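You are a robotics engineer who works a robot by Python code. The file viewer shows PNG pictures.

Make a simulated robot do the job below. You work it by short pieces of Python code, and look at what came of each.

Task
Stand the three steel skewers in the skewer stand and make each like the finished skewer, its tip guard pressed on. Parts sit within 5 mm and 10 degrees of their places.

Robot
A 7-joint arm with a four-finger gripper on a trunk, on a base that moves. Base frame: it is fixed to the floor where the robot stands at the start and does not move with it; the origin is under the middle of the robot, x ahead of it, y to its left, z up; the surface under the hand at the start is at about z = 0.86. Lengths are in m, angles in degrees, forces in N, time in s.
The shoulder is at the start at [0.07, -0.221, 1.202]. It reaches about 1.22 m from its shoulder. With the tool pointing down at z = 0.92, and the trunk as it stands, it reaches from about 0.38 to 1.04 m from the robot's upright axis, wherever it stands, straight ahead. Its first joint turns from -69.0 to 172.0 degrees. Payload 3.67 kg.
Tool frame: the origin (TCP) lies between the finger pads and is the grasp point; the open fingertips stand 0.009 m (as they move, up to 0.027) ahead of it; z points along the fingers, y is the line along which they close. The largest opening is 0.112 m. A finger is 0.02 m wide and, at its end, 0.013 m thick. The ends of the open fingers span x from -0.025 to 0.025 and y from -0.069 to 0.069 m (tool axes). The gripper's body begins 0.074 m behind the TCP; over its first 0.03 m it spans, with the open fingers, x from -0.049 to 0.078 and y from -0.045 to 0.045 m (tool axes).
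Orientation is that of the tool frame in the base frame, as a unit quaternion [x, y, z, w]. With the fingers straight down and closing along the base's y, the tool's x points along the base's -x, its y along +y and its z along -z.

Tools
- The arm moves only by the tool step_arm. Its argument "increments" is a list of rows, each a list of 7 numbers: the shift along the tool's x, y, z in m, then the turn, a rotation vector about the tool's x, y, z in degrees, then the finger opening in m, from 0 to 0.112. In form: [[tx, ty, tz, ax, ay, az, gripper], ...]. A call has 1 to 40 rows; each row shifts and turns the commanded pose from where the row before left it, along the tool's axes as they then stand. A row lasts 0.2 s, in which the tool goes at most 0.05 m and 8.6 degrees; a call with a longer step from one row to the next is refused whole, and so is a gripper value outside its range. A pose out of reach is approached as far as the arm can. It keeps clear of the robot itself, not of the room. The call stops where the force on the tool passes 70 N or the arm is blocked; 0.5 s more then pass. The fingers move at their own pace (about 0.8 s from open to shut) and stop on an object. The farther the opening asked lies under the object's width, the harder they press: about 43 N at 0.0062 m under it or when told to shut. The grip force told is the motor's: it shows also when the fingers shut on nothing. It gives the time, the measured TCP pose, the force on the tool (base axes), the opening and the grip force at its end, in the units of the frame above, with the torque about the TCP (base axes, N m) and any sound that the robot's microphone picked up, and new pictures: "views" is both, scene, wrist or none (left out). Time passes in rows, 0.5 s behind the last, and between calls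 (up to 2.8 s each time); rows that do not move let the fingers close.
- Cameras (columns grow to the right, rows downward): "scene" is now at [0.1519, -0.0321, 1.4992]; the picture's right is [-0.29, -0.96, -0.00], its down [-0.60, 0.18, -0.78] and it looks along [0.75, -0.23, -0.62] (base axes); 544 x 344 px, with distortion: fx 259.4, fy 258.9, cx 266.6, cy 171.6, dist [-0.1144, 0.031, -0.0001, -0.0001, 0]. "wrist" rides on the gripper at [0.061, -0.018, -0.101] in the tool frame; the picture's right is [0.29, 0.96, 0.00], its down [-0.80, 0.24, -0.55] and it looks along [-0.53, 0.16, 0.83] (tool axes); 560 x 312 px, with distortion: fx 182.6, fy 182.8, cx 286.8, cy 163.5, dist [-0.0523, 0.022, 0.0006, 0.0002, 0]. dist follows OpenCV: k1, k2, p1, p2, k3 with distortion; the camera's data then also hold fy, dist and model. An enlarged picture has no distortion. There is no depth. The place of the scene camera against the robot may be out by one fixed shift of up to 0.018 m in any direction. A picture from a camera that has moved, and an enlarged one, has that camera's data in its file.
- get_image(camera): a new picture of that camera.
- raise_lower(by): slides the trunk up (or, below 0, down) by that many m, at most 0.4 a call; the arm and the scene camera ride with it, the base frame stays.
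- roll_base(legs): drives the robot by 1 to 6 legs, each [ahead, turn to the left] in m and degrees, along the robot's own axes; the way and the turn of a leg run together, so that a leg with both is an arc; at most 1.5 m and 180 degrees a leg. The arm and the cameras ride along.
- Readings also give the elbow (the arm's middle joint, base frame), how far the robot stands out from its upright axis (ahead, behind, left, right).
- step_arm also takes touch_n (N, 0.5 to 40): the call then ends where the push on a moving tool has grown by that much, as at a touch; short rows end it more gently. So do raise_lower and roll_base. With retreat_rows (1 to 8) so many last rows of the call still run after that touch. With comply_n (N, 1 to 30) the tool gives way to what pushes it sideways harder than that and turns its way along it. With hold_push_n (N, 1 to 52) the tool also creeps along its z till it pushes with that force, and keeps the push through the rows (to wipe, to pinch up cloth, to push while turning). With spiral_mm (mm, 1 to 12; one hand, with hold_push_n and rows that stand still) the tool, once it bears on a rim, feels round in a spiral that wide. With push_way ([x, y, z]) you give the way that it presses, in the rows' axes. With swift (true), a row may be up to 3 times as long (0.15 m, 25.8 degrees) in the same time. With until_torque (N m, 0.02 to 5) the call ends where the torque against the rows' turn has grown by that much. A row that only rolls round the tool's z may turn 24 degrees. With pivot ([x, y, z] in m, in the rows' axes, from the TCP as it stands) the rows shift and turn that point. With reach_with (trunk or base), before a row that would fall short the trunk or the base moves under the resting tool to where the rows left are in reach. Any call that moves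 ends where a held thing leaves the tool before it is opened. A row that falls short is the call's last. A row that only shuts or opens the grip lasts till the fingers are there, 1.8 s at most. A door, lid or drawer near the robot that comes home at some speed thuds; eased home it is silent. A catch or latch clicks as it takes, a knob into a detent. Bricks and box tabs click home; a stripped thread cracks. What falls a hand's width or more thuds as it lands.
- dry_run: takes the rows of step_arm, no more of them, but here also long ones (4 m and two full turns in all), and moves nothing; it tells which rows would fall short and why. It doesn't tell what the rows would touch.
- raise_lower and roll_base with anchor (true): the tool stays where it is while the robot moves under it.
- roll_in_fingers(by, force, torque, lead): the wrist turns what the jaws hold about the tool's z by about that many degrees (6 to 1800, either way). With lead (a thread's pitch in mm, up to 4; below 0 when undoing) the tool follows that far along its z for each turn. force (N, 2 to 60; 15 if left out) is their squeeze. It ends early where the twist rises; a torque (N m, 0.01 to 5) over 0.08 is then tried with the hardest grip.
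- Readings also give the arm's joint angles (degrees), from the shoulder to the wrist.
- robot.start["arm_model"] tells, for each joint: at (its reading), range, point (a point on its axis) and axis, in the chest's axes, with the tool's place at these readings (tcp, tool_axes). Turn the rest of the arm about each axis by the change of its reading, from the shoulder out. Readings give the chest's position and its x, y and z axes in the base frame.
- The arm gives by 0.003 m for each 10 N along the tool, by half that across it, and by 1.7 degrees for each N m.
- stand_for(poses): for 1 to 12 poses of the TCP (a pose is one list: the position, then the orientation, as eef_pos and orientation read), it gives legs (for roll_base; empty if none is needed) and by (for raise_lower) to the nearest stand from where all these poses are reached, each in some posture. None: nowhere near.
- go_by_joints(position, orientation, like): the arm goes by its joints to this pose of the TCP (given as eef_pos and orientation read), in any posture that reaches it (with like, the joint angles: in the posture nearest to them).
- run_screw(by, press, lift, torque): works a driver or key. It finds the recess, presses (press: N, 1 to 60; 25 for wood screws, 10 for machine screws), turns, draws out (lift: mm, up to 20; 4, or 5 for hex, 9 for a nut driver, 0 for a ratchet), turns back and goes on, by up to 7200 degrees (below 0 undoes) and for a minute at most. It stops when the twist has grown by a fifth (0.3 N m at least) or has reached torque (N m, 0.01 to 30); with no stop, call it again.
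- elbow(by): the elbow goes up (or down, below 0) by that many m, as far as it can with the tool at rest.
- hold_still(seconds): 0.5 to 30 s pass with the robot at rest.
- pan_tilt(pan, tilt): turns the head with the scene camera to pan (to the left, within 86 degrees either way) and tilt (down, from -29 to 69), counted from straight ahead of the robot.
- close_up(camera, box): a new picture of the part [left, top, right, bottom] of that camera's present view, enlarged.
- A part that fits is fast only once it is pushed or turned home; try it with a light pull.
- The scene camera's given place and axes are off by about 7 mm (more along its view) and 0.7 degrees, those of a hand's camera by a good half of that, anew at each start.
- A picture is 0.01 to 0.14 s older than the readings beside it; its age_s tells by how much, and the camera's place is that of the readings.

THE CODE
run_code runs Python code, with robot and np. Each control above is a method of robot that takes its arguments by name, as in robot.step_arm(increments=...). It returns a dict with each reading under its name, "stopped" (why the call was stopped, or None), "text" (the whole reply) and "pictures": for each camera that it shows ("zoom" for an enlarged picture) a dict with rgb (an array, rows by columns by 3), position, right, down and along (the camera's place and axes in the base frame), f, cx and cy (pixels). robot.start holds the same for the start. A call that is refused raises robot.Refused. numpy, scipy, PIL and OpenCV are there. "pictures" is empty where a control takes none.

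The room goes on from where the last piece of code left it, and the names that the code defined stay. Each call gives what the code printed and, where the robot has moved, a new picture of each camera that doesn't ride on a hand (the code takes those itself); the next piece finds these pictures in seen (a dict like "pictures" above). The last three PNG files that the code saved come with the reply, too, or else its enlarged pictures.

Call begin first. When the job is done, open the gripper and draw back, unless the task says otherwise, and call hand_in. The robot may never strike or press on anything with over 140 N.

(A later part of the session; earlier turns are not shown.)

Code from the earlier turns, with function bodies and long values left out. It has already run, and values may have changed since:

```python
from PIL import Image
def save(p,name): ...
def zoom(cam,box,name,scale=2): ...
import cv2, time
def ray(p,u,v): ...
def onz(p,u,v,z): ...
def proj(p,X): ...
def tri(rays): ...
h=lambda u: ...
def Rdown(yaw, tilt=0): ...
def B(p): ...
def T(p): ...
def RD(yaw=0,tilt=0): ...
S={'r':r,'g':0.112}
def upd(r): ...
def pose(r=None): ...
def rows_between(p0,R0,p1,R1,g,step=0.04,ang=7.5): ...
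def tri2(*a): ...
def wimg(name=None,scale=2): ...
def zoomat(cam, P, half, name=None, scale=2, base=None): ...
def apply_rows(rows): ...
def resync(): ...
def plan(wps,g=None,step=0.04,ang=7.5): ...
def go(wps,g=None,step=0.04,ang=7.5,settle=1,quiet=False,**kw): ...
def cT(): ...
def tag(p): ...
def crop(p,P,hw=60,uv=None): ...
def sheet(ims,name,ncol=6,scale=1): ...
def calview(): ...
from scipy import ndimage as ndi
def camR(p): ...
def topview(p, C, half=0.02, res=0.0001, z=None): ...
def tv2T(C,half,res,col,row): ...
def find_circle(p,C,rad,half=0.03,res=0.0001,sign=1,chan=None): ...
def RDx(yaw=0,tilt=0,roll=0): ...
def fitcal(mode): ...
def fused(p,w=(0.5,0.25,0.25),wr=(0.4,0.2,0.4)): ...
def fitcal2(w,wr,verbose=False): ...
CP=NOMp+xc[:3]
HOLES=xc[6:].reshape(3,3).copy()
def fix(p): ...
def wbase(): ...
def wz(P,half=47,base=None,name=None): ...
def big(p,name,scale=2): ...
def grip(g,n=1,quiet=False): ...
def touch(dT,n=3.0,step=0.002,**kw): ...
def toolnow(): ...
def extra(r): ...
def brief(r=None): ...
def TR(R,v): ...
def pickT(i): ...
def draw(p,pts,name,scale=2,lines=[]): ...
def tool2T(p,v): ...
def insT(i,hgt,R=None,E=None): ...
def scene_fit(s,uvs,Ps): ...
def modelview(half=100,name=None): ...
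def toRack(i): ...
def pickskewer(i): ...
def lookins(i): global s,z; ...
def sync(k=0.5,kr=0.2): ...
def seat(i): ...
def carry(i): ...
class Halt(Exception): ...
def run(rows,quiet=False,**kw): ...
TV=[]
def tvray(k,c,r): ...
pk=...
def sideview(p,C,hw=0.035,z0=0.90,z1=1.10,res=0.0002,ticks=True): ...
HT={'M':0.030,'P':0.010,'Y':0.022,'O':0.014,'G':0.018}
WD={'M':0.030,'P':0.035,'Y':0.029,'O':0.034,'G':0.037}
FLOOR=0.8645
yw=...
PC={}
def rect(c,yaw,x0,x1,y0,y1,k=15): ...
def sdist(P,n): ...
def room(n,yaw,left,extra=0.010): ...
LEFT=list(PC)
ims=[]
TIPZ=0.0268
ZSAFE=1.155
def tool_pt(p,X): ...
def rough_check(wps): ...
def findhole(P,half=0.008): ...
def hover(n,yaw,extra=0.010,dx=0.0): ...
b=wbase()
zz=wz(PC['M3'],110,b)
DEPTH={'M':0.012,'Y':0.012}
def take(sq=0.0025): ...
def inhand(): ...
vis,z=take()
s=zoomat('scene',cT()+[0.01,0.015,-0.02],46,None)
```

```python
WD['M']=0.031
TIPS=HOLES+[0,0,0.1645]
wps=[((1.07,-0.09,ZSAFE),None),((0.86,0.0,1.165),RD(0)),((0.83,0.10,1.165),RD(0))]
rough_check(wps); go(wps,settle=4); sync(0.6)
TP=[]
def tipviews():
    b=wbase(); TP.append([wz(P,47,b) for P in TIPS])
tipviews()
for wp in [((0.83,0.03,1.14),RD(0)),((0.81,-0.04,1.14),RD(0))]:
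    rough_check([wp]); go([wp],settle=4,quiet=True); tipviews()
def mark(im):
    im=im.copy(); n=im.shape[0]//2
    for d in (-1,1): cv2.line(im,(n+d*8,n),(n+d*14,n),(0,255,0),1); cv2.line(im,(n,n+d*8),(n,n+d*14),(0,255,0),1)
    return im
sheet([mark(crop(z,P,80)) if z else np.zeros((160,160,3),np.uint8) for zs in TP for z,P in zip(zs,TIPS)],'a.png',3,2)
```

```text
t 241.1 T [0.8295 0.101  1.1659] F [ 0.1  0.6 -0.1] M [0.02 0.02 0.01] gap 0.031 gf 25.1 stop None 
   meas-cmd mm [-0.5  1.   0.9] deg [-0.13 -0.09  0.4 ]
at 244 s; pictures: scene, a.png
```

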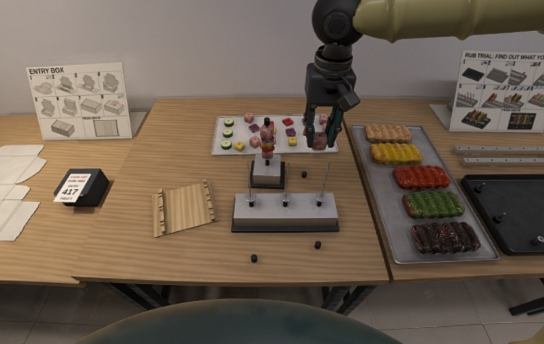

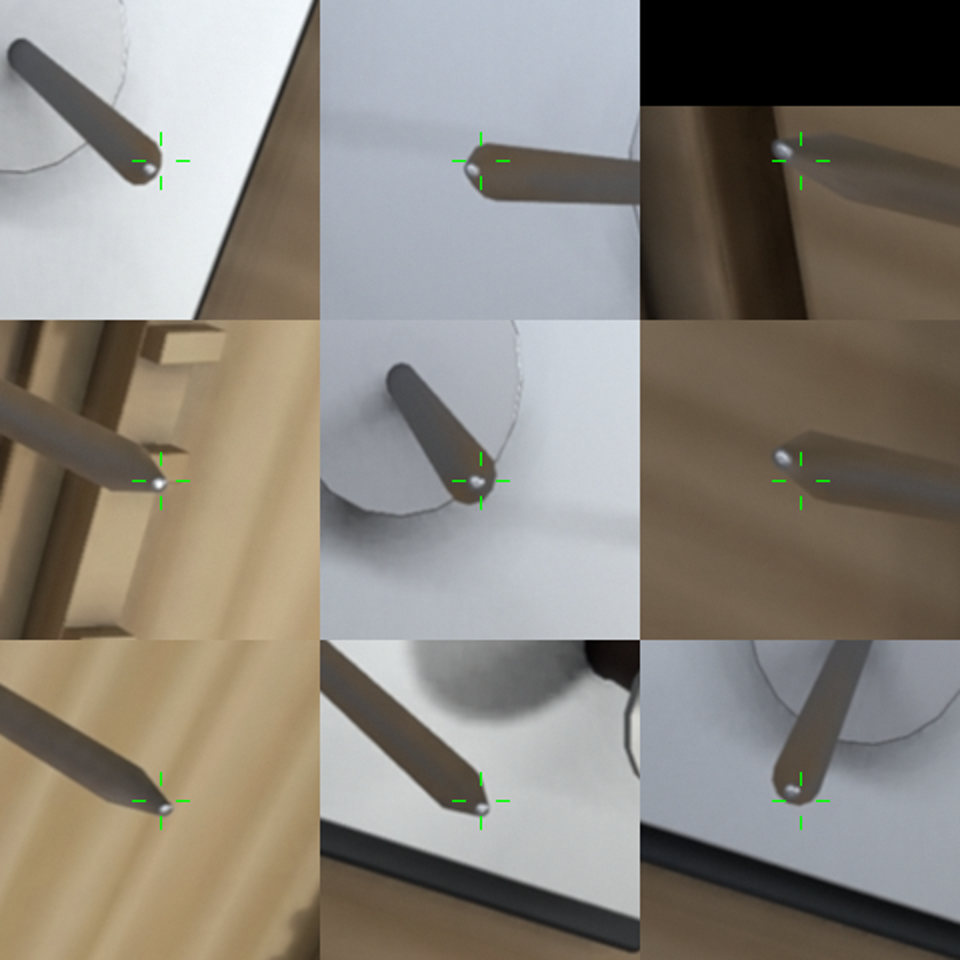

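```python
def findtip(z,P,rad=45):
    u,v=proj(z,B(P))[0]; g=z['rgb'].astype(np.float32); g=g[...,2]*0.6+g[...,1]*0.4
    sm=ndi.gaussian_filter(g,1.2); th=np.linspace(0,2*np.pi,16,endpoint=False)
    ring=np.stack([ndi.shift(sm,(6*np.sin(t),6*np.cos(t)),order=1,mode='nearest') for t in th])
    sc=sm-np.sort(ring,0)[-3]
    yy,xx=np.mgrid[:g.shape[0],:g.shape[1]]; sc[np.hypot(xx-u,yy-v)>rad]=-99
    r0,c0=np.unravel_index(np.argmax(sc),sc.shape)
    w=np.maximum(sm-(sm[r0,c0]-0.6*sc[r0,c0]),0)*(np.hypot(xx-c0,yy-r0)<5)
    return np.array([(w*xx).sum(),(w*yy).sum()])/w.sum(),sc[r0,c0]
for j in range(3):
    rs=[]
    for zs in TP:
        uv,sc=findtip(zs[j],TIPS[j]); rs.append(ray(zs[j],*uv)); print('  ',(uv-proj(zs[j],B(TIPS[j]))[0]).round(1),round(float(sc)))
    X,e=tri(rs); print(j,T(X),np.round(e,4)); TIPS[j]=T(X)
TIPS[:,2]=TIPS[:,2].mean(); print(TIPS)
```

```text
[-5.2  3.6] 18
   [-0.3  1.5] 87
   [2.1 4.2] 22
0 [0.7781 0.118  1.0788] [0.0003 0.0002 0.0001]
   [28.8  7.8] 1
   [-1.3 -0.1] 91
   [-19.4 -36.9] 2
1 [0.7771 0.0301 1.0611] [0.0009 0.0012 0.0019]
   [-7.9 -5.3] 77
   [ -9.2 -11.7] 85
   [-3.7 -5.9] 66
2 [ 0.7759 -0.0617  1.0773] [0.0004 0.0003 0.0001]
[[ 0.7781  0.118   1.0724]
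 [ 0.7771  0.0301  1.0724]
 [ 0.7759 -0.0617  1.0724]]
at 244 s; pictures: none, as the robot has not moved
```

```python
def findtip(z,P,rad=45):
    u,v=proj(z,B(P))[0]; g=z['rgb'].astype(np.float32); g=g[...,2]*0.6+g[...,1]*0.4
    sm=ndi.gaussian_filter(g,1.0); th=np.linspace(0,2*np.pi,16,endpoint=False)
    ring=np.min([np.stack([ndi.shift(sm,(R_*np.sin(t),R_*np.cos(t)),order=1,mode='nearest') for t in th]) for R_ in (3,4.5,6)],0)
    sc=sm-np.sort(ring,0)[-4]
    yy,xx=np.mgrid[:g.shape[0],:g.shape[1]]; sc[np.hypot(xx-u,yy-v)>rad]=-99
    r0,c0=np.unravel_index(np.argmax(sc),sc.shape)
    w=np.maximum(sm-(sm[r0,c0]-0.5*sc[r0,c0]),0)*(np.hypot(xx-c0,yy-r0)<3.5)
    return np.array([(w*xx).sum(),(w*yy).sum()])/w.sum(),sc[r0,c0]
TIPS[:,2]=1.078
for j in range(3):
    rs=[]
    for zs in TP:
        uv,sc=findtip(zs[j],TIPS[j]); rs.append(ray(zs[j],*uv)); print('  ',(uv-proj(zs[j],B(TIPS[j]))[0]).round(1),round(float(sc)))
    X,e=tri(rs); print(j,T(X),np.round(e,4)); TIPS[j]=T(X)
TIPS[:,2]=np.median(TIPS[:,2]); print(TIPS)
```

```text
[-0.   2.7] 67
   [ 2.9 -0.3] 101
   [3.7 1.4] 50
0 [0.7781 0.118  1.0788] [0.0003 0.0002 0.0001]
   [-9.5  2.1] 46
   [-9.5 -2.7] 102
   [-7.7 -0.5] 32
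1 [0.7774 0.0287 1.0782] [0.0004 0.0003 0.0001]
   [5.3 4.2] 91
   [ 0.8 -2.9] 93
   [ 1.  -1.1] 78
2 [ 0.7759 -0.0617  1.0773] [0.0004 0.0003 0.0001]
[[ 0.7781  0.118   1.0782]
 [ 0.7774  0.0287  1.0782]
 [ 0.7759 -0.0617  1.0782]]
at 244 s; pictures: none, as the robot has not moved
```

```python
TYAW=[0,22,-21,11,-27]; KIND='MPYOM'; STACK=[0.950,0.980,0.990,1.012,1.026]
def hole_bottom(): return S['hole_t']+[0,0,HT[S['n'][0]]]
def above(j,R,clear): return TIPS[j]+[0,0,clear]-TR(R,hole_bottom())
def measure(j):
    z=wz(TIPS[j],47); uv,sc=findtip(z,TIPS[j],40)
    X=T(onz(z,uv[0],uv[1],TIPS[j][2])); hb=tool2T(z,hole_bottom())
    off=(X-hb)[:2]; im=crop(z,None,100,uv)
    return off,sc,X,mark(im),z
def align(j,yaw,clear=0.045,tol=0.0005):
    R=RD(yaw); tgt=above(j,R,clear); c=cT(); wps=[]
    if c[0]>0.99:
        wps+=[(np.r_[max(c[0],1.07),c[1],ZSAFE],None)]
    elif c[2]<ZSAFE-0.003: wps+=[(np.r_[c[:2],ZSAFE],None)]
    wps+=[(np.r_[tgt[:2],max(tgt[2]+0.012,ZSAFE)],R)]
    rough_check(wps+[(tgt,R),(tgt-[0,0,0.16],R)]); go(wps,settle=2,quiet=True); sync(0.7)
    go([(tgt,R)],step=0.006,settle=2,quiet=True)
    h0=S['hole_t'].copy(); inhand()
    if np.linalg.norm(h0-S['hole_t'])>0.001: raise Halt('piece moved in hand')
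    for it in range(5):
        off,sc,X,im,z=measure(j); print('  off mm',(off*1000).round(2),'score',round(float(sc)),'tip shift',((X-TIPS[j])[:2]*1000).round(1),'tool z',round(T(z['tool'][0])[2]-tgt[2],4))
        if sc<25 or np.linalg.norm(off)>0.006: big(z,'a.png'); raise Halt('tip not found')
        if np.linalg.norm(off)<tol: break
        go([(cT()+[off[0],off[1],-0.0005],None)],settle=2,quiet=True)
    S['cp']=B(np.r_[cT()[:2],0.5*(cT()[2]+T(z['tool'][0])[2])])
    return im,z
im,z=align(2,0); print(T(S['r']['elbow']),S['r']['joint angles'])
b=wbase(); zz=wz(tool2T(b,S['hole_t']),80,b)
sheet([im,zz['rgb']],'a.png')
```

```text
hole in tool [ 0.19 -0.6  14.19] r 2.89 q 0.026 gap 0.031 gf 24.8
  off mm [-0.74  0.25] score 35 tip shift [-0.5  0.3] tool z 0.0007
  off mm [-0.23 -6.01] score 6 tip shift [-1.1 -5.5] tool z -0.0005
Traceback (most recent call last):
  File "code53", line 27, in <module>
    im,z=align(2,0); print(T(S['r']['elbow']),S['r']['joint angles'])
         ~~~~~^^^^^
  File "code53", line 22, in align
    if sc<25 or np.linalg.norm(off)>0.006: big(z,'a.png'); raise Halt('tip not found')
                                                           ^^^^^^^^^^^^^^^^^^^^^^^^^^^
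Halt: tip not found
at 247 s; pictures: scene, a.png
```

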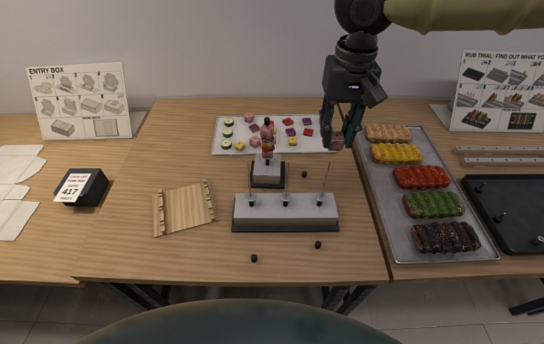

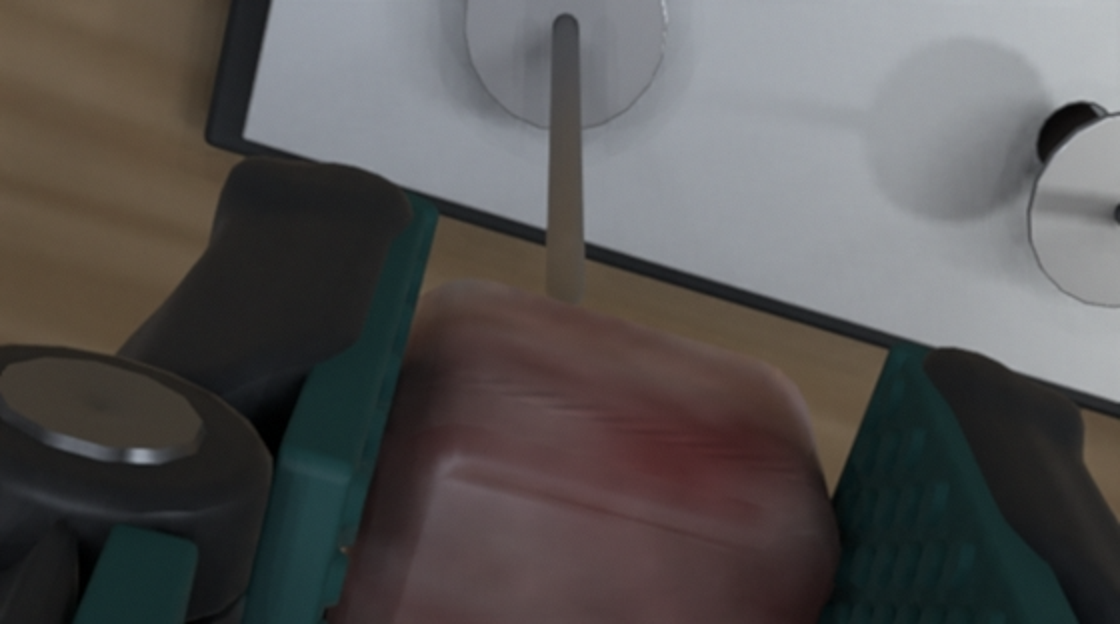

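```python
im,z=align(2,0,0.057); print(T(S['r']['elbow']),S['r']['joint angles'])
b=wbase(); zz=wz(tool2T(b,S['hole_t']),80,b)
sheet([im,zz['rgb']],'a.png')
```

```text
hole in tool [ 0.19 -0.6  14.19] r 2.89 q 0.023 gap 0.031 gf 24.6
  off mm [0.16 1.03] score 59 tip shift [0.1 0.6] tool z 0.0004
  off mm [-0.47  0.23] score 58 tip shift [-0.5  0.6] tool z -0.0007
  off mm [0.11 0.41] score 46 tip shift [-0.8  0.8] tool z -0.0011
[ 0.58   -0.4967  1.4536] [136.8, 48.9, 62.9, 128.3, -60.4, -80.9, 70.0]
at 250 s; pictures: scene, a.png
```

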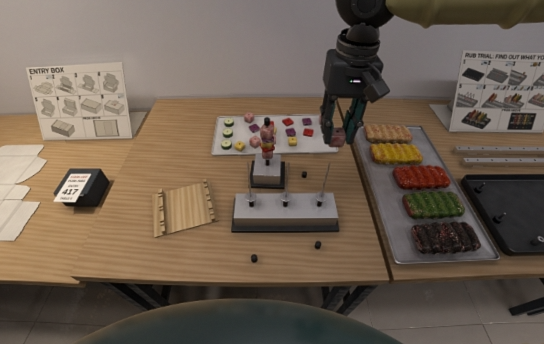

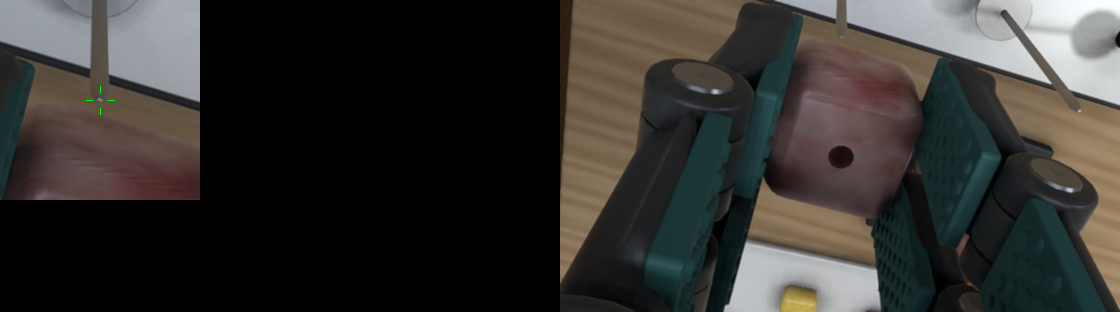

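```python
def bottom_z(): return cT()[2]-hole_bottom()[2]
go([(cT()+[0,0,TIPS[2][2]+0.005-bottom_z()],None)],step=0.012,settle=2)
b=wbase(); print('hole bottom - tip',((tool2T(b,hole_bottom())-TIPS[2])*1000).round(1))
s=zoomat('scene',TIPS[2]+[0.01,0.015,0.01],46,None)
r=touch([0,0,-0.045],3,0.002); print('bottom rel tip',bottom_z()-TIPS[2][2])
r=upd(robot.hold_still(seconds=0.5)); brief()
b=wbase(); zz=wz(tool2T(b,S['hole_t']),60,b); s2=zoomat('scene',TIPS[2]+[0.01,0.015,-0.01],46,None)
sheet([s['rgb'],s2['rgb'],zz['rgb']],'a.png',2)
```

```text
t 251.9 T [ 0.7758 -0.0614  1.1271] F [ 0.4  0.4 -1.1] M [ 0.01 -0.02  0.01] gap 0.031 gf 24.4 stop None 
   meas-cmd mm [-0.  -1.6 -0.2] deg [-0.11  0.02  0.29]
hole bottom - tip [-0.5  0.2  4.8]
t 257.0 T [ 0.7765 -0.0606  1.0816] F [ 0.5  0.4 -0.6] M [-0.01  0.01 -0.01] gap 0.031 gf 24.1 stop None 
   meas-cmd mm [ 0.7 -0.8 -0.7] deg [-0.23  0.04  0.18]
bottom rel tip -0.040000000000000036
t 257.5 T [ 0.7765 -0.0607  1.0818] F [ 0.2 -0.3 -0. ] M [-0.01  0.01  0.01] gap 0.031 gf 24.6 stop None
at 257 s; pictures: scene, a.png
```

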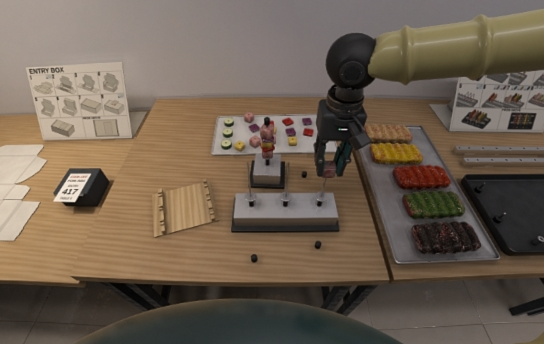

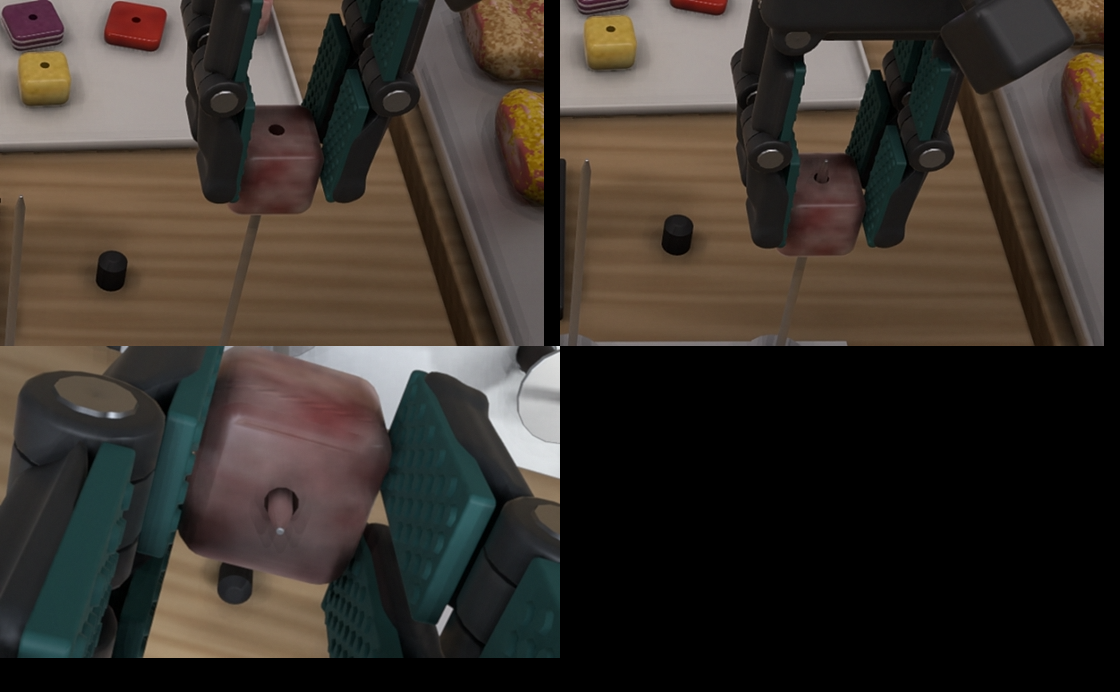

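```python
r=touch([0,0,1.0075-cT()[2]],4,0.005); print('bottom',bottom_z())
r=upd(robot.hold_still(seconds=0.5)); brief()
s=zoomat('scene',HOLES[2]+[0.01,0.015,0.09],46,None)
grip(0.036,2); grip(0.045,2)
s2=zoomat('scene',HOLES[2]+[0.01,0.015,0.09],46,None)
sheet([s['rgb'],s2['rgb']],'a.png',2)
```

```text
t 260.9 T [ 0.7768 -0.0606  1.0063] F [-0.8 -0.5  0.1] M [-0.01 -0.04  0.02] gap 0.031 gf 23.9 stop None 
   meas-cmd mm [ 1.  -0.8 -1.2] deg [-0.2   0.15  0.29]
bottom 0.9633126422225563
t 261.4 T [ 0.7767 -0.0607  1.0065] F [-0.2  0.1 -0.4] M [-0.   -0.04 -0.01] gap 0.031 gf 24.6 stop None 
t 262.2 T [ 0.7773 -0.0616  1.006 ] F [-0.2  0.2 -0.2] M [ 0.02 -0.02  0.05] gap 0.0354 gf 0.1 stop None 
t 263.0 T [ 0.7773 -0.0593  1.007 ] F [-0.3 -0.   0.2] M [ 0.    0.   -0.01] gap 0.0448 gf 0.1 stop None
at 263 s; pictures: scene, a.png
```

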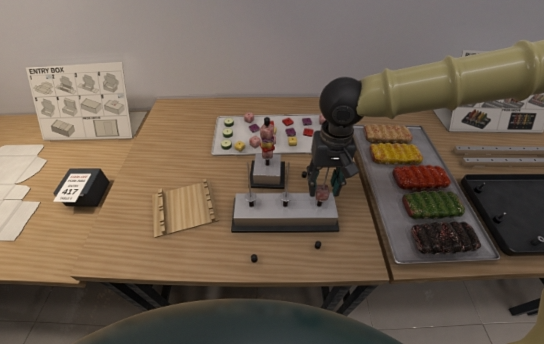

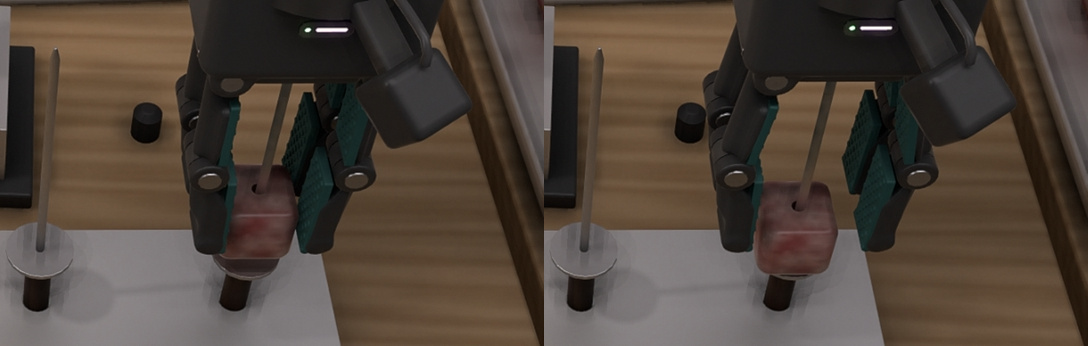

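```python
def up():
    go([(np.r_[cT()[:2],cT()[2]+0.03],None)],step=0.015,settle=0,quiet=True) if False else None
    go([(np.r_[cT()[:2],cT()[2]+0.02],None),(np.r_[cT()[:2],ZSAFE],None)],step=0.025,settle=0,quiet=True)
up(); LEFT.remove('M3')
print(room('P3',-15,LEFT),room('P3',75,LEFT))
vis,z=hover('P3',-15,0.009)
b=wbase(); zz=wz(PC['P3'],110,b); sheet([cv2.resize(vis,(312,312)),zz['rgb']],'a.png')
```

```text
(np.float64(4.3), 'O2') (np.float64(4.0), 'O3')
P3 hole [ 1.1296 -0.078   0.8745] shift [-0.1 -0.9  0. ] r 2.87 q 0.062 rel [ -0.5   0.  -72.3] elbow [ 0.7688 -0.3561  1.3273]
at 269 s; pictures: scene, a.png
```

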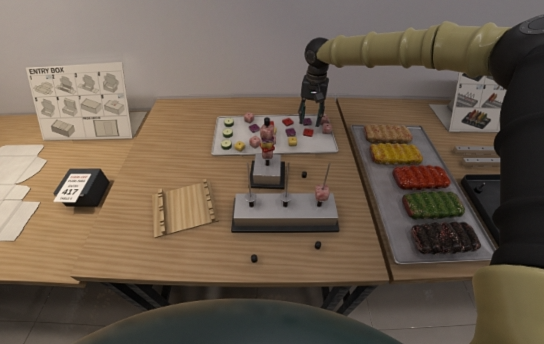

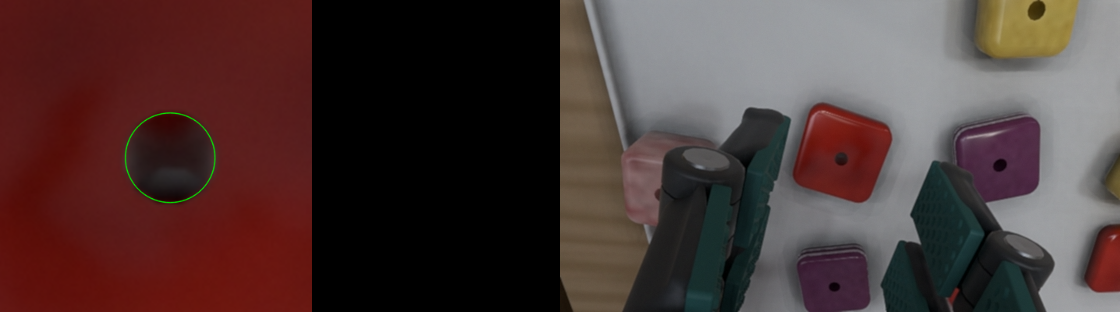

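```python
CH={'P':[[1,-0.5,-0.3],[1,0,0],None],'O':[[1,-1,0.3],None,[1,0,0]],'Y':[[0.7,0.5,-0.7],None],'M':[None,[1,-0.5,0],[1,0,0]]}
def findhole(P,half=0.008):
    z=wz(P,47); best=None
    for ch in CH[S['n'][0]]:
        X,rd,q,vis=find_circle(z,P,0.0028,half=half,res=0.00005,chan=ch)
        c=q+0.3*abs(rd-0.00287)
        if best is None or c<best[0]: best=(c,X,rd,q,vis)
    return best[1:]+(z,)
S['ztop']=0.8945
vis,z=take(0.002)
s=zoomat('scene',cT()+[0.01,0.015,-0.02],46,None)
sheet([z['rgb'],s['rgb']],'a.png')
```

```text
floor touch 0.8644558372091632 True
t 277.6 T [ 1.1303 -0.0779  0.8927] F [-0.   0.1  0. ] M [-0.02  0.05  0.02] gap 0.0353 gf 12.7 stop None 
hole in tool [ 0.9  -0.57 17.6 ] r 2.93 q 0.035 gap 0.0353 gf 12.3
at 280 s; pictures: scene, a.png
```

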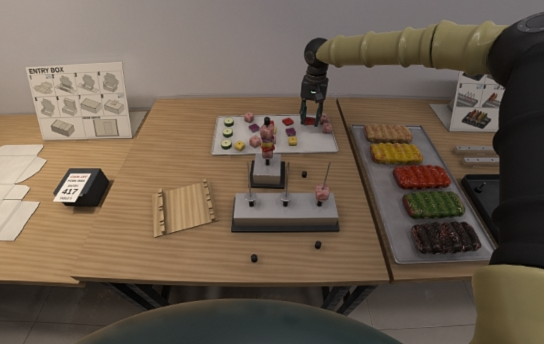

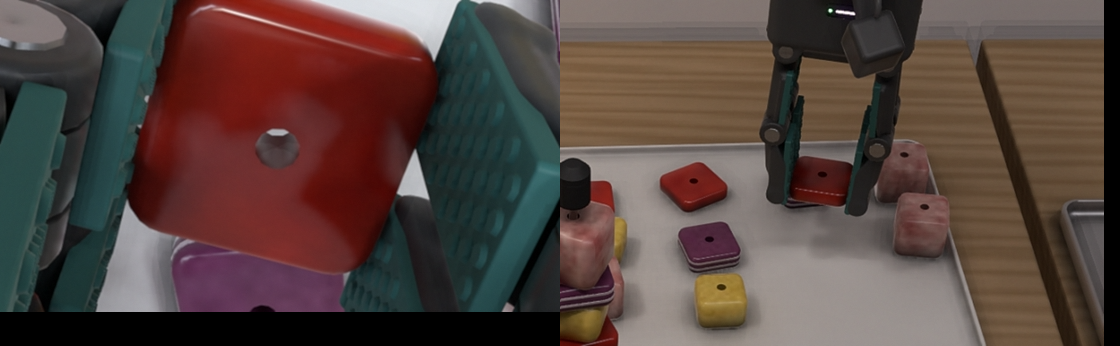

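```python
def thread(j,level):
    k=S['n'][0]; assert k==KIND[level]
    go([(cT()+[0,0,TIPS[j][2]+0.005-bottom_z()],None)],step=0.012,settle=1,quiet=True)
    b=wbase(); e=tool2T(b,hole_bottom())-TIPS[j]; print('  hole bottom - tip',(e*1000).round(1))
    r=touch([0,0,-0.017],3,0.002,quiet=True)
    if r['stopped']: print(bottom_z()-TIPS[j][2],T(r['wrist_force'])); raise Halt('touched at the tip')
    b=wbase(); S['cp']=B(np.r_[cT()[:2],0.5*(cT()[2]+T(b['tool'][0])[2])])
    zend=max(STACK[level]-0.003+hole_bottom()[2],1.0075)
    r=touch([0,0,zend-cT()[2]],3,0.004,quiet=True)
    print('  down: bottom',round(bottom_z(),4),'want',STACK[level],'touch',r['stopped'] is not None,'F',T(r['wrist_force']).round(1))
    if r['stopped'] and bottom_z()>STACK[level]+0.004: raise Halt('stuck on the way')
    if r['stopped']: go([(cT()+[0,0,0.0005],None)],settle=0,quiet=True)
    grip(WD[k]+0.004,2,True); grip(0.047,1,True)
    up(); LEFT.remove(S['n'])
def show(j,extra=[]):
    s=zoomat('scene',HOLES[j]+[0.01,0.015,0.10],46,None); sheet([s['rgb']]+extra,'a.png',3)
im,z=align(2,TYAW[1],0.057); thread(2,1); show(2,[im])
```

```text
hole in tool [ 0.85 -0.56 17.6 ] r 2.89 q 0.035 gap 0.0353 gf 12.3
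  off mm [-2.57 -5.01] score 39 tip shift [-2.  -4.3] tool z -0.0006
  off mm [-1.26 -1.63] score 31 tip shift [-3.3 -5.6] tool z -0.0008
  off mm [-0.55  0.11] score 41 tip shift [-4.6 -6.2] tool z -0.0023
  off mm [-0.59 -0.48] score 33 tip shift [-4.6 -6.6] tool z -0.0033
  off mm [-0.1  -0.12] score 39 tip shift [-4.9 -6.3] tool z -0.003
  hole bottom - tip [-4.9 -4.9  4.2]
-0.0008951777818639872 [-0.2131  0.5609  1.5   ]
Traceback (most recent call last):
  File "code59", line 18, in <module>
    im,z=align(2,TYAW[1],0.057); thread(2,1); show(2,[im])
                                 ~~~~~~^^^^^
  File "code59", line 7, in thread
    if r['stopped']: print(bottom_z()-TIPS[j][2],T(r['wrist_force'])); raise Halt('touched at the tip')
                                                                       ^^^^^^^^^^^^^^^^^^^^^^^^^^^^^^^^
Halt: touched at the tip
at 291 s; pictures: scene, 502_zoom.png, 505_zoom.png, 508_zoom.png
```

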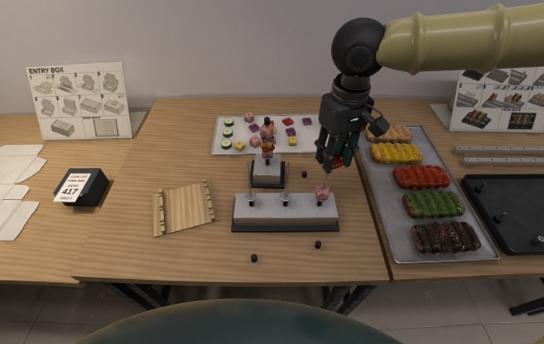

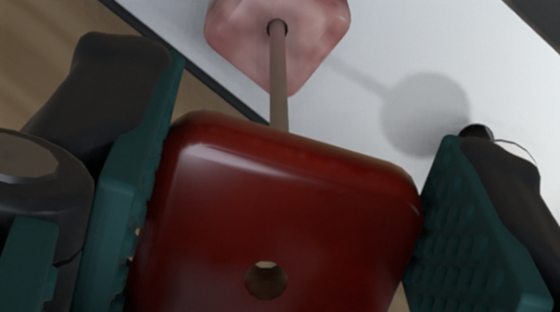

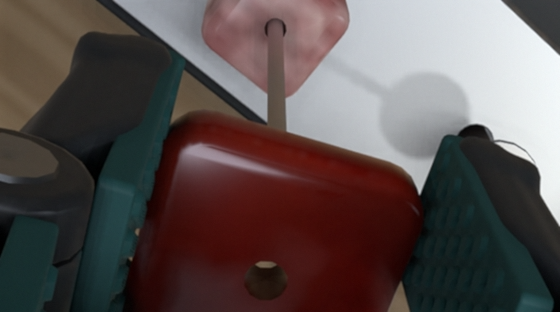

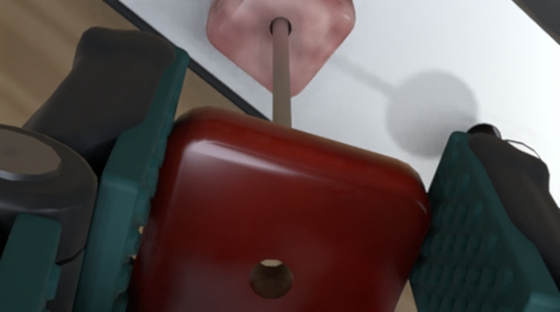

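```python
go([(cT()+[0,0,0.02],None)],step=0.005,quiet=True)
def need_clear():
    hb=hole_bottom(); w=WD[S['n'][0]]/2+0.003
    return w*(hb[2]-CP[2])/(CP[0]-w-hb[0])+0.002
def align(j,yaw,clear=None,tol=0.0005):
    clear=clear or need_clear()
    R=RD(yaw); tgt=above(j,R,clear); c=cT(); wps=[]
    if c[0]>0.99:
        wps+=[(np.r_[max(c[0],1.07),c[1],ZSAFE],None)]
    elif c[2]<ZSAFE-0.003: wps+=[(np.r_[c[:2],ZSAFE],None)]
    wps+=[(np.r_[tgt[:2],max(tgt[2]+0.008,ZSAFE)],R)]
    rough_check(wps+[(tgt,R),(tgt-[0,0,0.16],R)]); go(wps,settle=2,quiet=True); sync(0.7)
    go([(tgt,R)],step=0.006,settle=2,quiet=True)
    h0=S['hole_t'].copy(); inhand()
    if np.linalg.norm(h0-S['hole_t'])>0.001: raise Halt('piece moved in hand')
    for it in range(5):
        off,sc,X,im,z=measure(j); sh=(X-TIPS[j])[:2]
        print('  off mm',(off*1000).round(2),'score',round(float(sc)),'tip shift',(sh*1000).round(1),'tool z',round(T(z['tool'][0])[2]-tgt[2],4))
        if sc<25 or np.linalg.norm(sh)>0.0025: big(z,'a.png'); raise Halt('tip not found')
        if np.linalg.norm(off)<tol: break
        go([(cT()+[off[0],off[1],-0.0002],None)],settle=2,quiet=True)
    S['cp']=B(np.r_[cT()[:2],0.5*(cT()[2]+T(z['tool'][0])[2])])
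    return im,z
print(need_clear())
im,z=align(2,TYAW[1]); sheet([im,z['rgb']],'a.png')
```

```text
0.06903361399128646
hole in tool [ 0.9  -0.58 17.6 ] r 2.91 q 0.022 gap 0.0353 gf 12.6
  off mm [-0.03  0.48] score 64 tip shift [-0.2 -0.1] tool z 0.0008
at 295 s; pictures: scene, a.png
```

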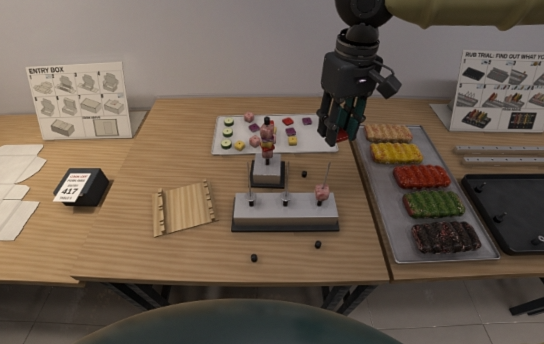

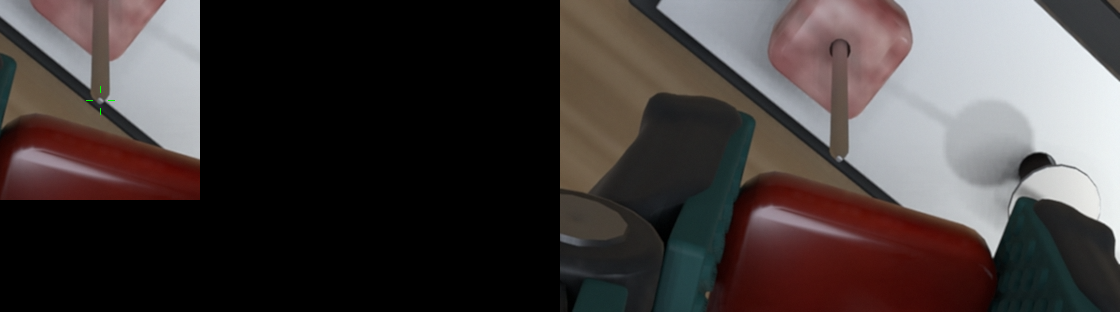

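```python
thread(2,1); show(2)
```

```text
hole bottom - tip [0.2 0.2 5.6]
  down: bottom 0.9799 want 0.98 touch False F [-0.  -0.8 -0.7]
at 306 s; pictures: scene, a.png
```

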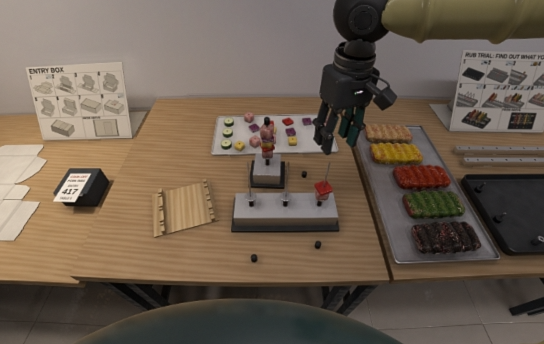

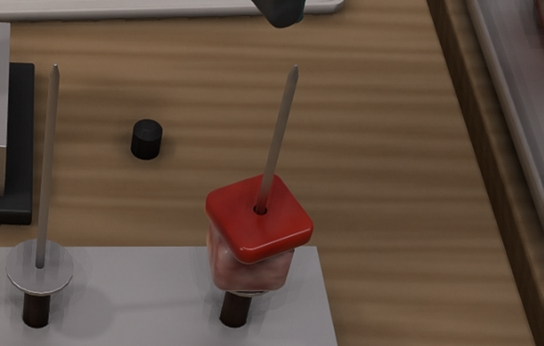

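```python
def do(n,yaw,j,level,extra=0.010,dx=0.0):
    print('==',n,'room',room(n,yaw,LEFT,extra))
    vis,z0=hover(n,yaw,extra,dx); vis,z1=take(0.002)
    im,z=align(j,TYAW[level]); thread(j,level)
    return [cv2.resize(z1['rgb'],(359,200)),im]
e=do('Y3',2,2,2); show(2,e)
```

```text
== Y3 room (np.float64(15.4), 'O2')
Y3 hole [ 1.0732 -0.015   0.8865] shift [ 0.3 -1.   0. ] r 2.9 q 0.021 rel [ -0.9   0.4 -60.3] elbow [ 0.7687 -0.3453  1.3405]
t 314.6 T [ 1.0732 -0.0141  0.8999] F [0.  0.  0.4] M [ 0.    0.02 -0.01] gap 0.0292 gf 5.2 stop None 
hole in tool [-0.76 -0.49 14.09] r 2.91 q 0.019 gap 0.0292 gf 5.6
hole in tool [-0.75 -0.49 14.09] r 2.91 q 0.02 gap 0.0292 gf 5.1
  off mm [-0.52 -0.03] score 44 tip shift [-0.9 -0.4] tool z -0.0014
  off mm [-0.56  0.08] score 45 tip shift [-1.1 -0.4] tool z -0.0014
  off mm [0.77 0.58] score 40 tip shift [-1.   0.2] tool z -0.0005
  off mm [-0.34  0.18] score 43 tip shift [-0.8  1.1] tool z -0.0006
  hole bottom - tip [-1.3  0.5  5.5]
  down: bottom 0.9906 want 0.99 touch True F [-0.1 -0.5 -0.5]
at 335 s; pictures: scene, a.png
```

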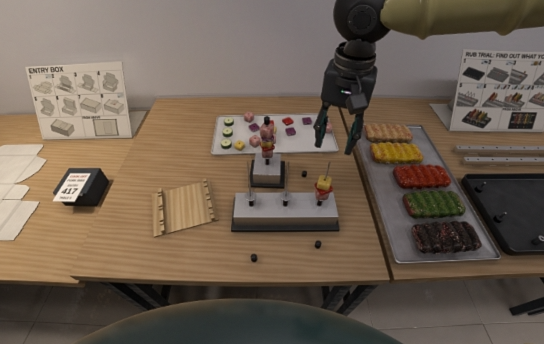

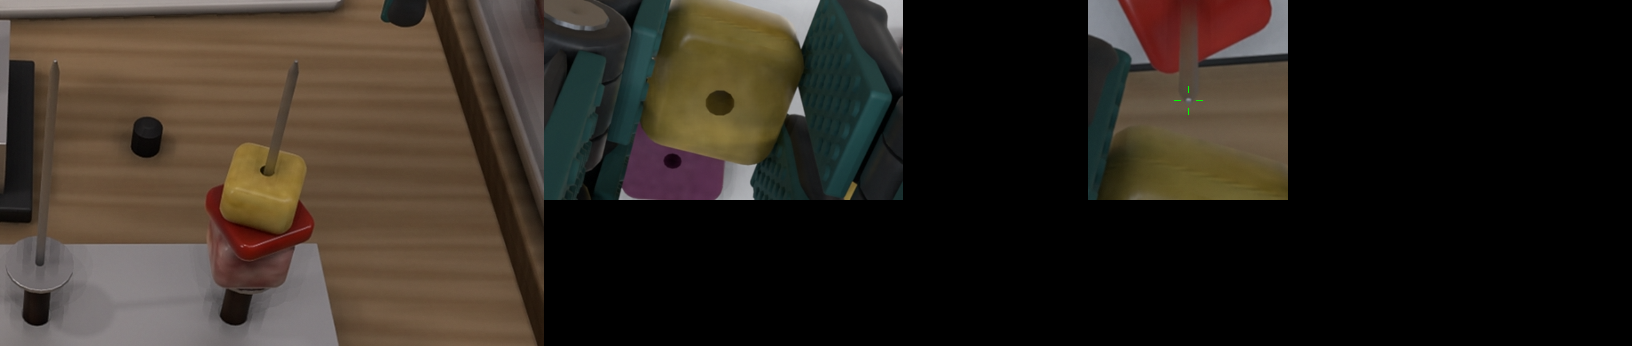

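```python
WD['Y']=0.029
def show(j,extra=[],name='a.png'):
    s=zoomat('scene',HOLES[j]+[0.01,0.015,0.11],46,None); im=s['rgb'][:,130:430]
    if extra:
        col=np.zeros((346,359,3),np.uint8); col[:200]=extra[0]; col[200:,:200]=extra[1][27:173]; im=np.hstack([im,col])
    Image.fromarray(np.ascontiguousarray(im)).save(name)
print(room('O2',12,LEFT),room('O2',102,LEFT))
e=do('O2',12,2,3); show(2,e)
```

```text
(np.float64(11.6), 'Y2') (np.float64(6.5), 'P2')
== O2 room (np.float64(11.6), 'Y2')
O2 hole [ 1.1303 -0.0121  0.8785] shift [ 0.7 -1.1  0. ] r 2.88 q 0.023 rel [  1.   -1.6 -68.2] elbow [ 0.7905 -0.3179  1.3232]
floor touch 0.8651558372091632 True
t 347.9 T [ 1.1308 -0.0131  0.8908] F [-0.1  0.3  0.6] M [0.02 0.03 0.03] gap 0.0334 gf 13.1 stop None 
hole in tool [ 3.24 -0.7  13.59] r 2.89 q 0.025 gap 0.0334 gf 12.5
hole in tool [ 3.24 -0.7  13.59] r 2.88 q 0.023 gap 0.0334 gf 12.6
  off mm [-1.39  0.58] score 59 tip shift [-0.7  0.5] tool z -0.0014
  off mm [ 0.1  -0.03] score 51 tip shift [-0.2  0.5] tool z -0.0004
  hole bottom - tip [-0.7  1.5  4.8]
  down: bottom 1.0129 want 1.012 touch True F [-0.3 -0.6  2.1]
at 367 s; pictures: scene, a.png
```

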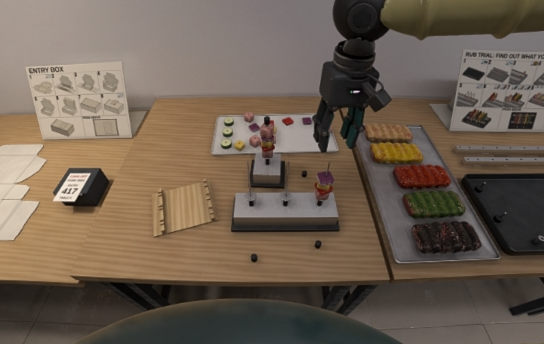

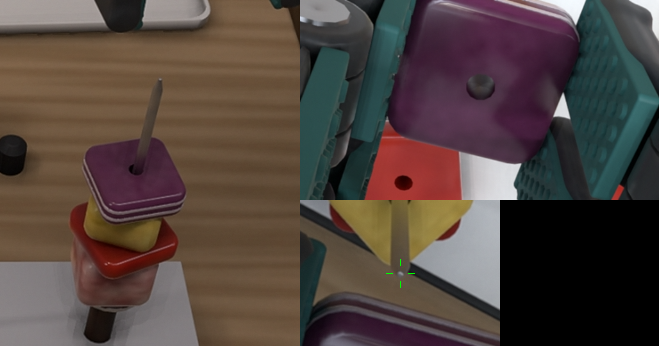

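```python
WD['O']=0.0334
def recentre():
    n=S['n']
    for it in range(3):
        X,rd,q,vis,z=findhole(PC[n],0.008)
        if q>0.00012 or abs(rd-0.0028)>0.0005: big(vis,'a.png',1); raise Halt('hole not found low')
        d=(X+TR(S['cR'],[S['dx'],0,0])-T(z['tool'][0]))[:2]; print('  low check',(d*1000).round(1))
        if np.linalg.norm(d)<0.0009: break
        go([(cT()+[d[0],d[1],0],None)],settle=1,quiet=True)
def take(sq=0.002):
    n=S['n']; k=n[0]; P=PC[n]; off=TR(S['cR'],[S['dx'],0,0])
    xy=P[:2]+off[:2]
    go([(np.r_[xy,0.8945+TIPZ+0.005],None)],quiet=True,step=0.01,settle=2); recentre()
    if k in DEPTH:
        zg=P[2]-DEPTH[k]+TIPZ
        r=touch([0,0,zg-cT()[2]],3,0.003,quiet=True)
        if r['stopped']: raise Halt('touched on the way down at %s'%cT())
    else:
        r=touch([0,0,FLOOR+TIPZ-0.005-cT()[2]],3,0.002,quiet=True)
        print('  floor touch',round(cT()[2]-TIPZ,4),r['stopped'] is not None)
        if not r['stopped'] or abs(cT()[2]-TIPZ-FLOOR)>0.0025: raise Halt('floor not as expected')
        go([(cT()+[0,0,0.0008],None)],quiet=True)
    b=wbase(); zt=T(b['tool'][0])[2]
    S['top_t']=zt-P[2] if k in DEPTH else 0.5*(TIPZ+0.0008-HT[k])+0.5*(zt-P[2])
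    grip(WD[k]+0.002,1,True); r=grip(WD[k]-sq,4,True)
    if r['grip_force']<5 or r['grip_force']>30: raise Halt('grip force %s %s'%(r['grip_force'],r['finger_gap']))
    go([(cT()+[0,0,0.012],None)],step=0.004,quiet=True,settle=0)
    r=go([(cT()+[0,0,0.04],None)],step=0.015,quiet=True,settle=2)
    return inhand()
e=do('M4',-6,2,4); show(2,e)
```

```text
== M4 room (np.float64(-24.3), 'rim')
M4 hole [ 1.1395 -0.1472  0.8945] shift [-0.2  0.1  0. ] r 2.91 q 0.02 rel [ -4.1  -1.3 -50.4] elbow [ 0.753  -0.3858  1.3234]
  low check [1.5 0.3]
  low check [0.4 0.1]
hole in tool [ 0.04 -0.4  15.37] r 2.92 q 0.021 gap 0.0313 gf 13.0
hole in tool [ 0.03 -0.4  15.37] r 2.91 q 0.021 gap 0.0313 gf 12.5
  off mm [0.03 0.53] score 52 tip shift [-0.5  0.5] tool z 0.0008
  off mm [-0.35  0.33] score 69 tip shift [-0.3  0.8] tool z -0.0009
  hole bottom - tip [0.1 0.6 4.8]
  down: bottom 1.0248 want 1.026 touch True F [0.5 0.1 1.2]
at 393 s; pictures: scene, a.png
```

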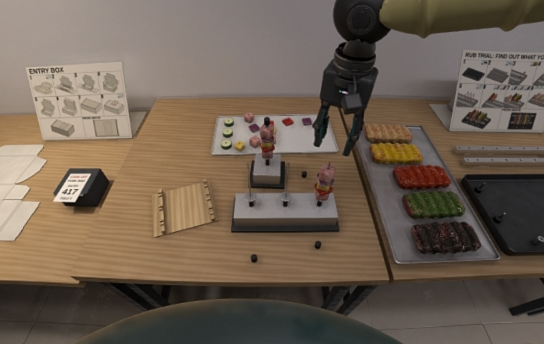

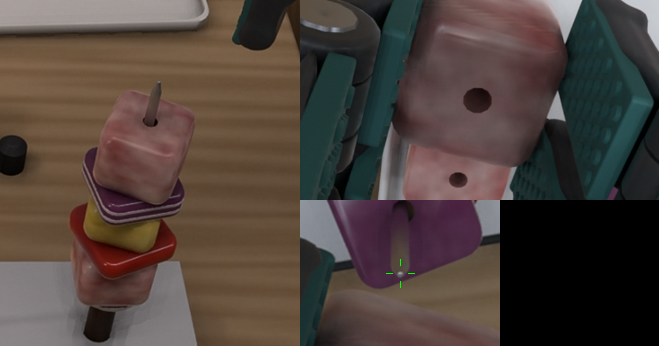

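```python
TIPS[2,:2]+=[-0.0004,0.0004]
e=do('M5',-1,1,0); show(1,e)
for n in LEFT:
    if n[0]!='G': print(n,yw[n],room(n,yw[n],LEFT),room(n,yw[n]+90,LEFT))
```

```text
== M5 room (np.float64(-17.8), 'rim')
M5 hole [ 1.1931 -0.1429  0.8945] shift [-1.4  0.   0. ] r 2.9 q 0.02 rel [  0.7  -0.5 -49.9] elbow [ 0.7795 -0.3437  1.3078]
  low check [-0.9 -0. ]
hole in tool [ 2.31 -0.68 14.74] r 2.88 q 0.023 gap 0.031 gf 12.9
hole in tool [ 4.24 -1.25 14.74] r 2.81 q 0.024 gap 0.031 gf 13.1
Traceback (most recent call last):
  File "code65", line 3, in <module>
    e=do('M5',-1,1,0); show(1,e)
  File "code62", line 5, in do
    im,z=align(j,TYAW[level]); thread(j,level)
         ~~~~~^^^^^^^^^^^^^^^
  File "code60", line 16, in align
    if np.linalg.norm(h0-S['hole_t'])>0.001: raise Halt('piece moved in hand')
                                             ^^^^^^^^^^^^^^^^^^^^^^^^^^^^^^^^^
Halt: piece moved in hand
at 410 s; pictures: scene, 676_zoom.png, 685_zoom.png, 692_zoom.png
```

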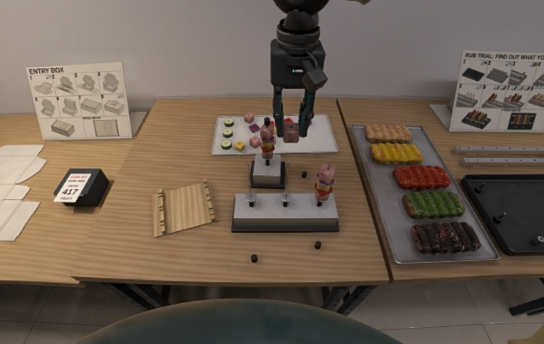

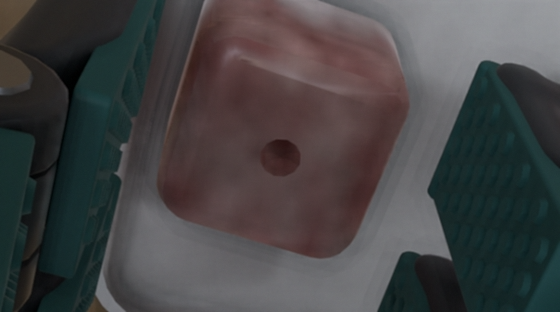

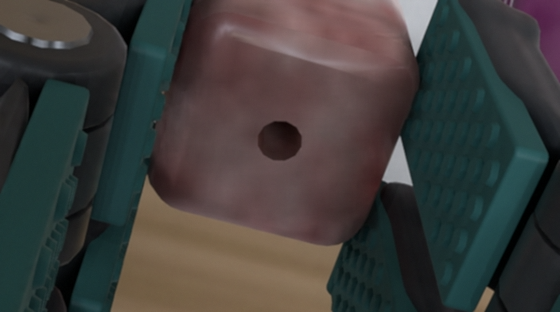

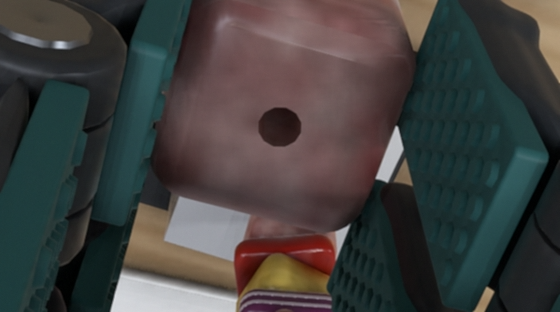

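```python
h1=S['hole_t'].copy(); vis,z=inhand()
b=wbase(); zz=wz(tool2T(b,S['hole_t']+[0.008,0,0.01]),70,b)
s=zoomat('scene',cT()+[0.01,0.015,-0.025],46,None)
sheet([zz['rgb'],s['rgb']],'a.png',2,1.3)
```

```text
hole in tool [ 4.24 -1.26 14.74] r 2.81 q 0.024 gap 0.031 gf 13.1
at 410 s; pictures: a.png
```

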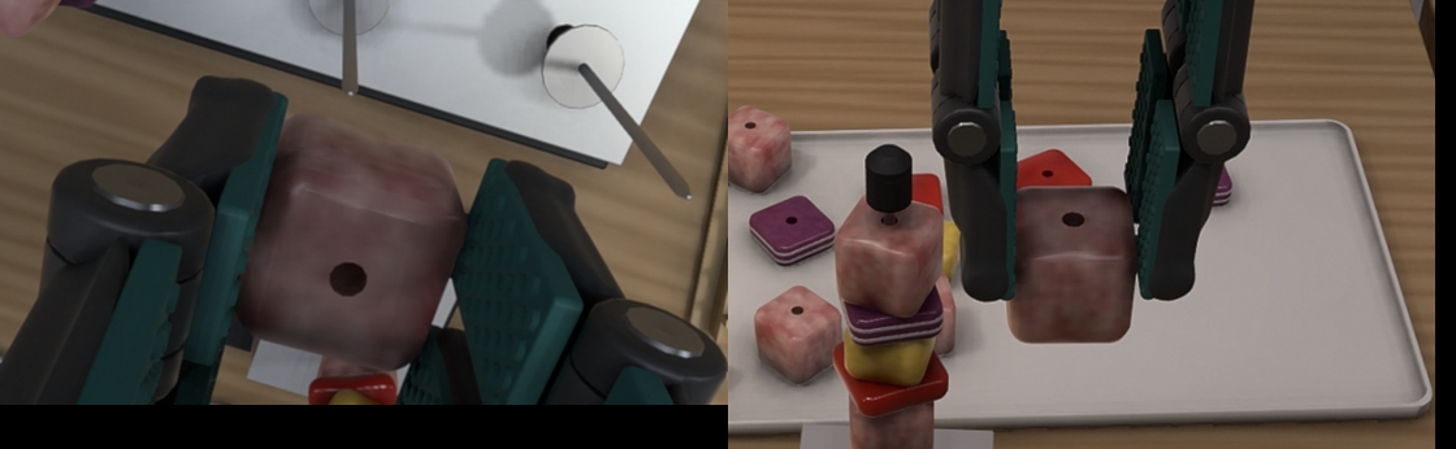

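```python
S['top_t']+=0.0039; vis,z=inhand()
DEPTH={'M':0.016,'Y':0.015}
im,z=align(1,TYAW[0]); thread(1,0); show(1)
for n in LEFT:
    if n[0]!='G': print(n,yw[n],room(n,yw[n],LEFT),room(n,yw[n]+90,LEFT))
```

```text
hole in tool [ 2.36 -0.67 18.64] r 2.9 q 0.025 gap 0.031 gf 13.1
hole in tool [ 2.36 -0.67 18.64] r 2.9 q 0.02 gap 0.031 gf 13.2
  off mm [-0.62  0.22] score 69 tip shift [-0.7  0.9] tool z 0.0001
  off mm [0.55 0.65] score 78 tip shift [-0.4  0.3] tool z 0.0007
  off mm [-0.45  0.31] score 69 tip shift [-0.2  0.1] tool z -0.0004
  off mm [-0.64 -0.12] score 70 tip shift [-0.3  0.1] tool z -0.0007
  off mm [ 0.09 -0.43] score 63 tip shift [ 0.1 -0.3] tool z -0.0007
  hole bottom - tip [-1.5  2.3  4.4]
  down: bottom 0.9589 want 0.95 touch False F [ 0.   0.5 -0.9]
M1 45 (np.float64(-2.9), 'M2') (np.float64(-2.2), 'rim')
M2 8 (np.float64(0.3), 'M1') (np.float64(-4.1), 'Y2')
M6 -38 (np.float64(-20.5), 'rim') (np.float64(-22.5), 'rim')
P1 2.5 (np.float64(-2.4), 'O1') (np.float64(-7.0), 'Y2')
P2 28 (np.float64(-2.9), 'rim') (np.float64(-8.6), 'rim')
Y1 52 (np.float64(-19.5), 'rim') (np.float64(-17.7), 'rim')
Y2 -12 (np.float64(-1.6), 'P1') (np.float64(-10.1), 'P1')
O1 33 (np.float64(0.1), 'P1') (np.float64(2.1), 'M6')
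O3 4 (np.float64(10.6), 'rim') (np.float64(-1.2), 'rim')
at 427 s; pictures: scene, a.png
```

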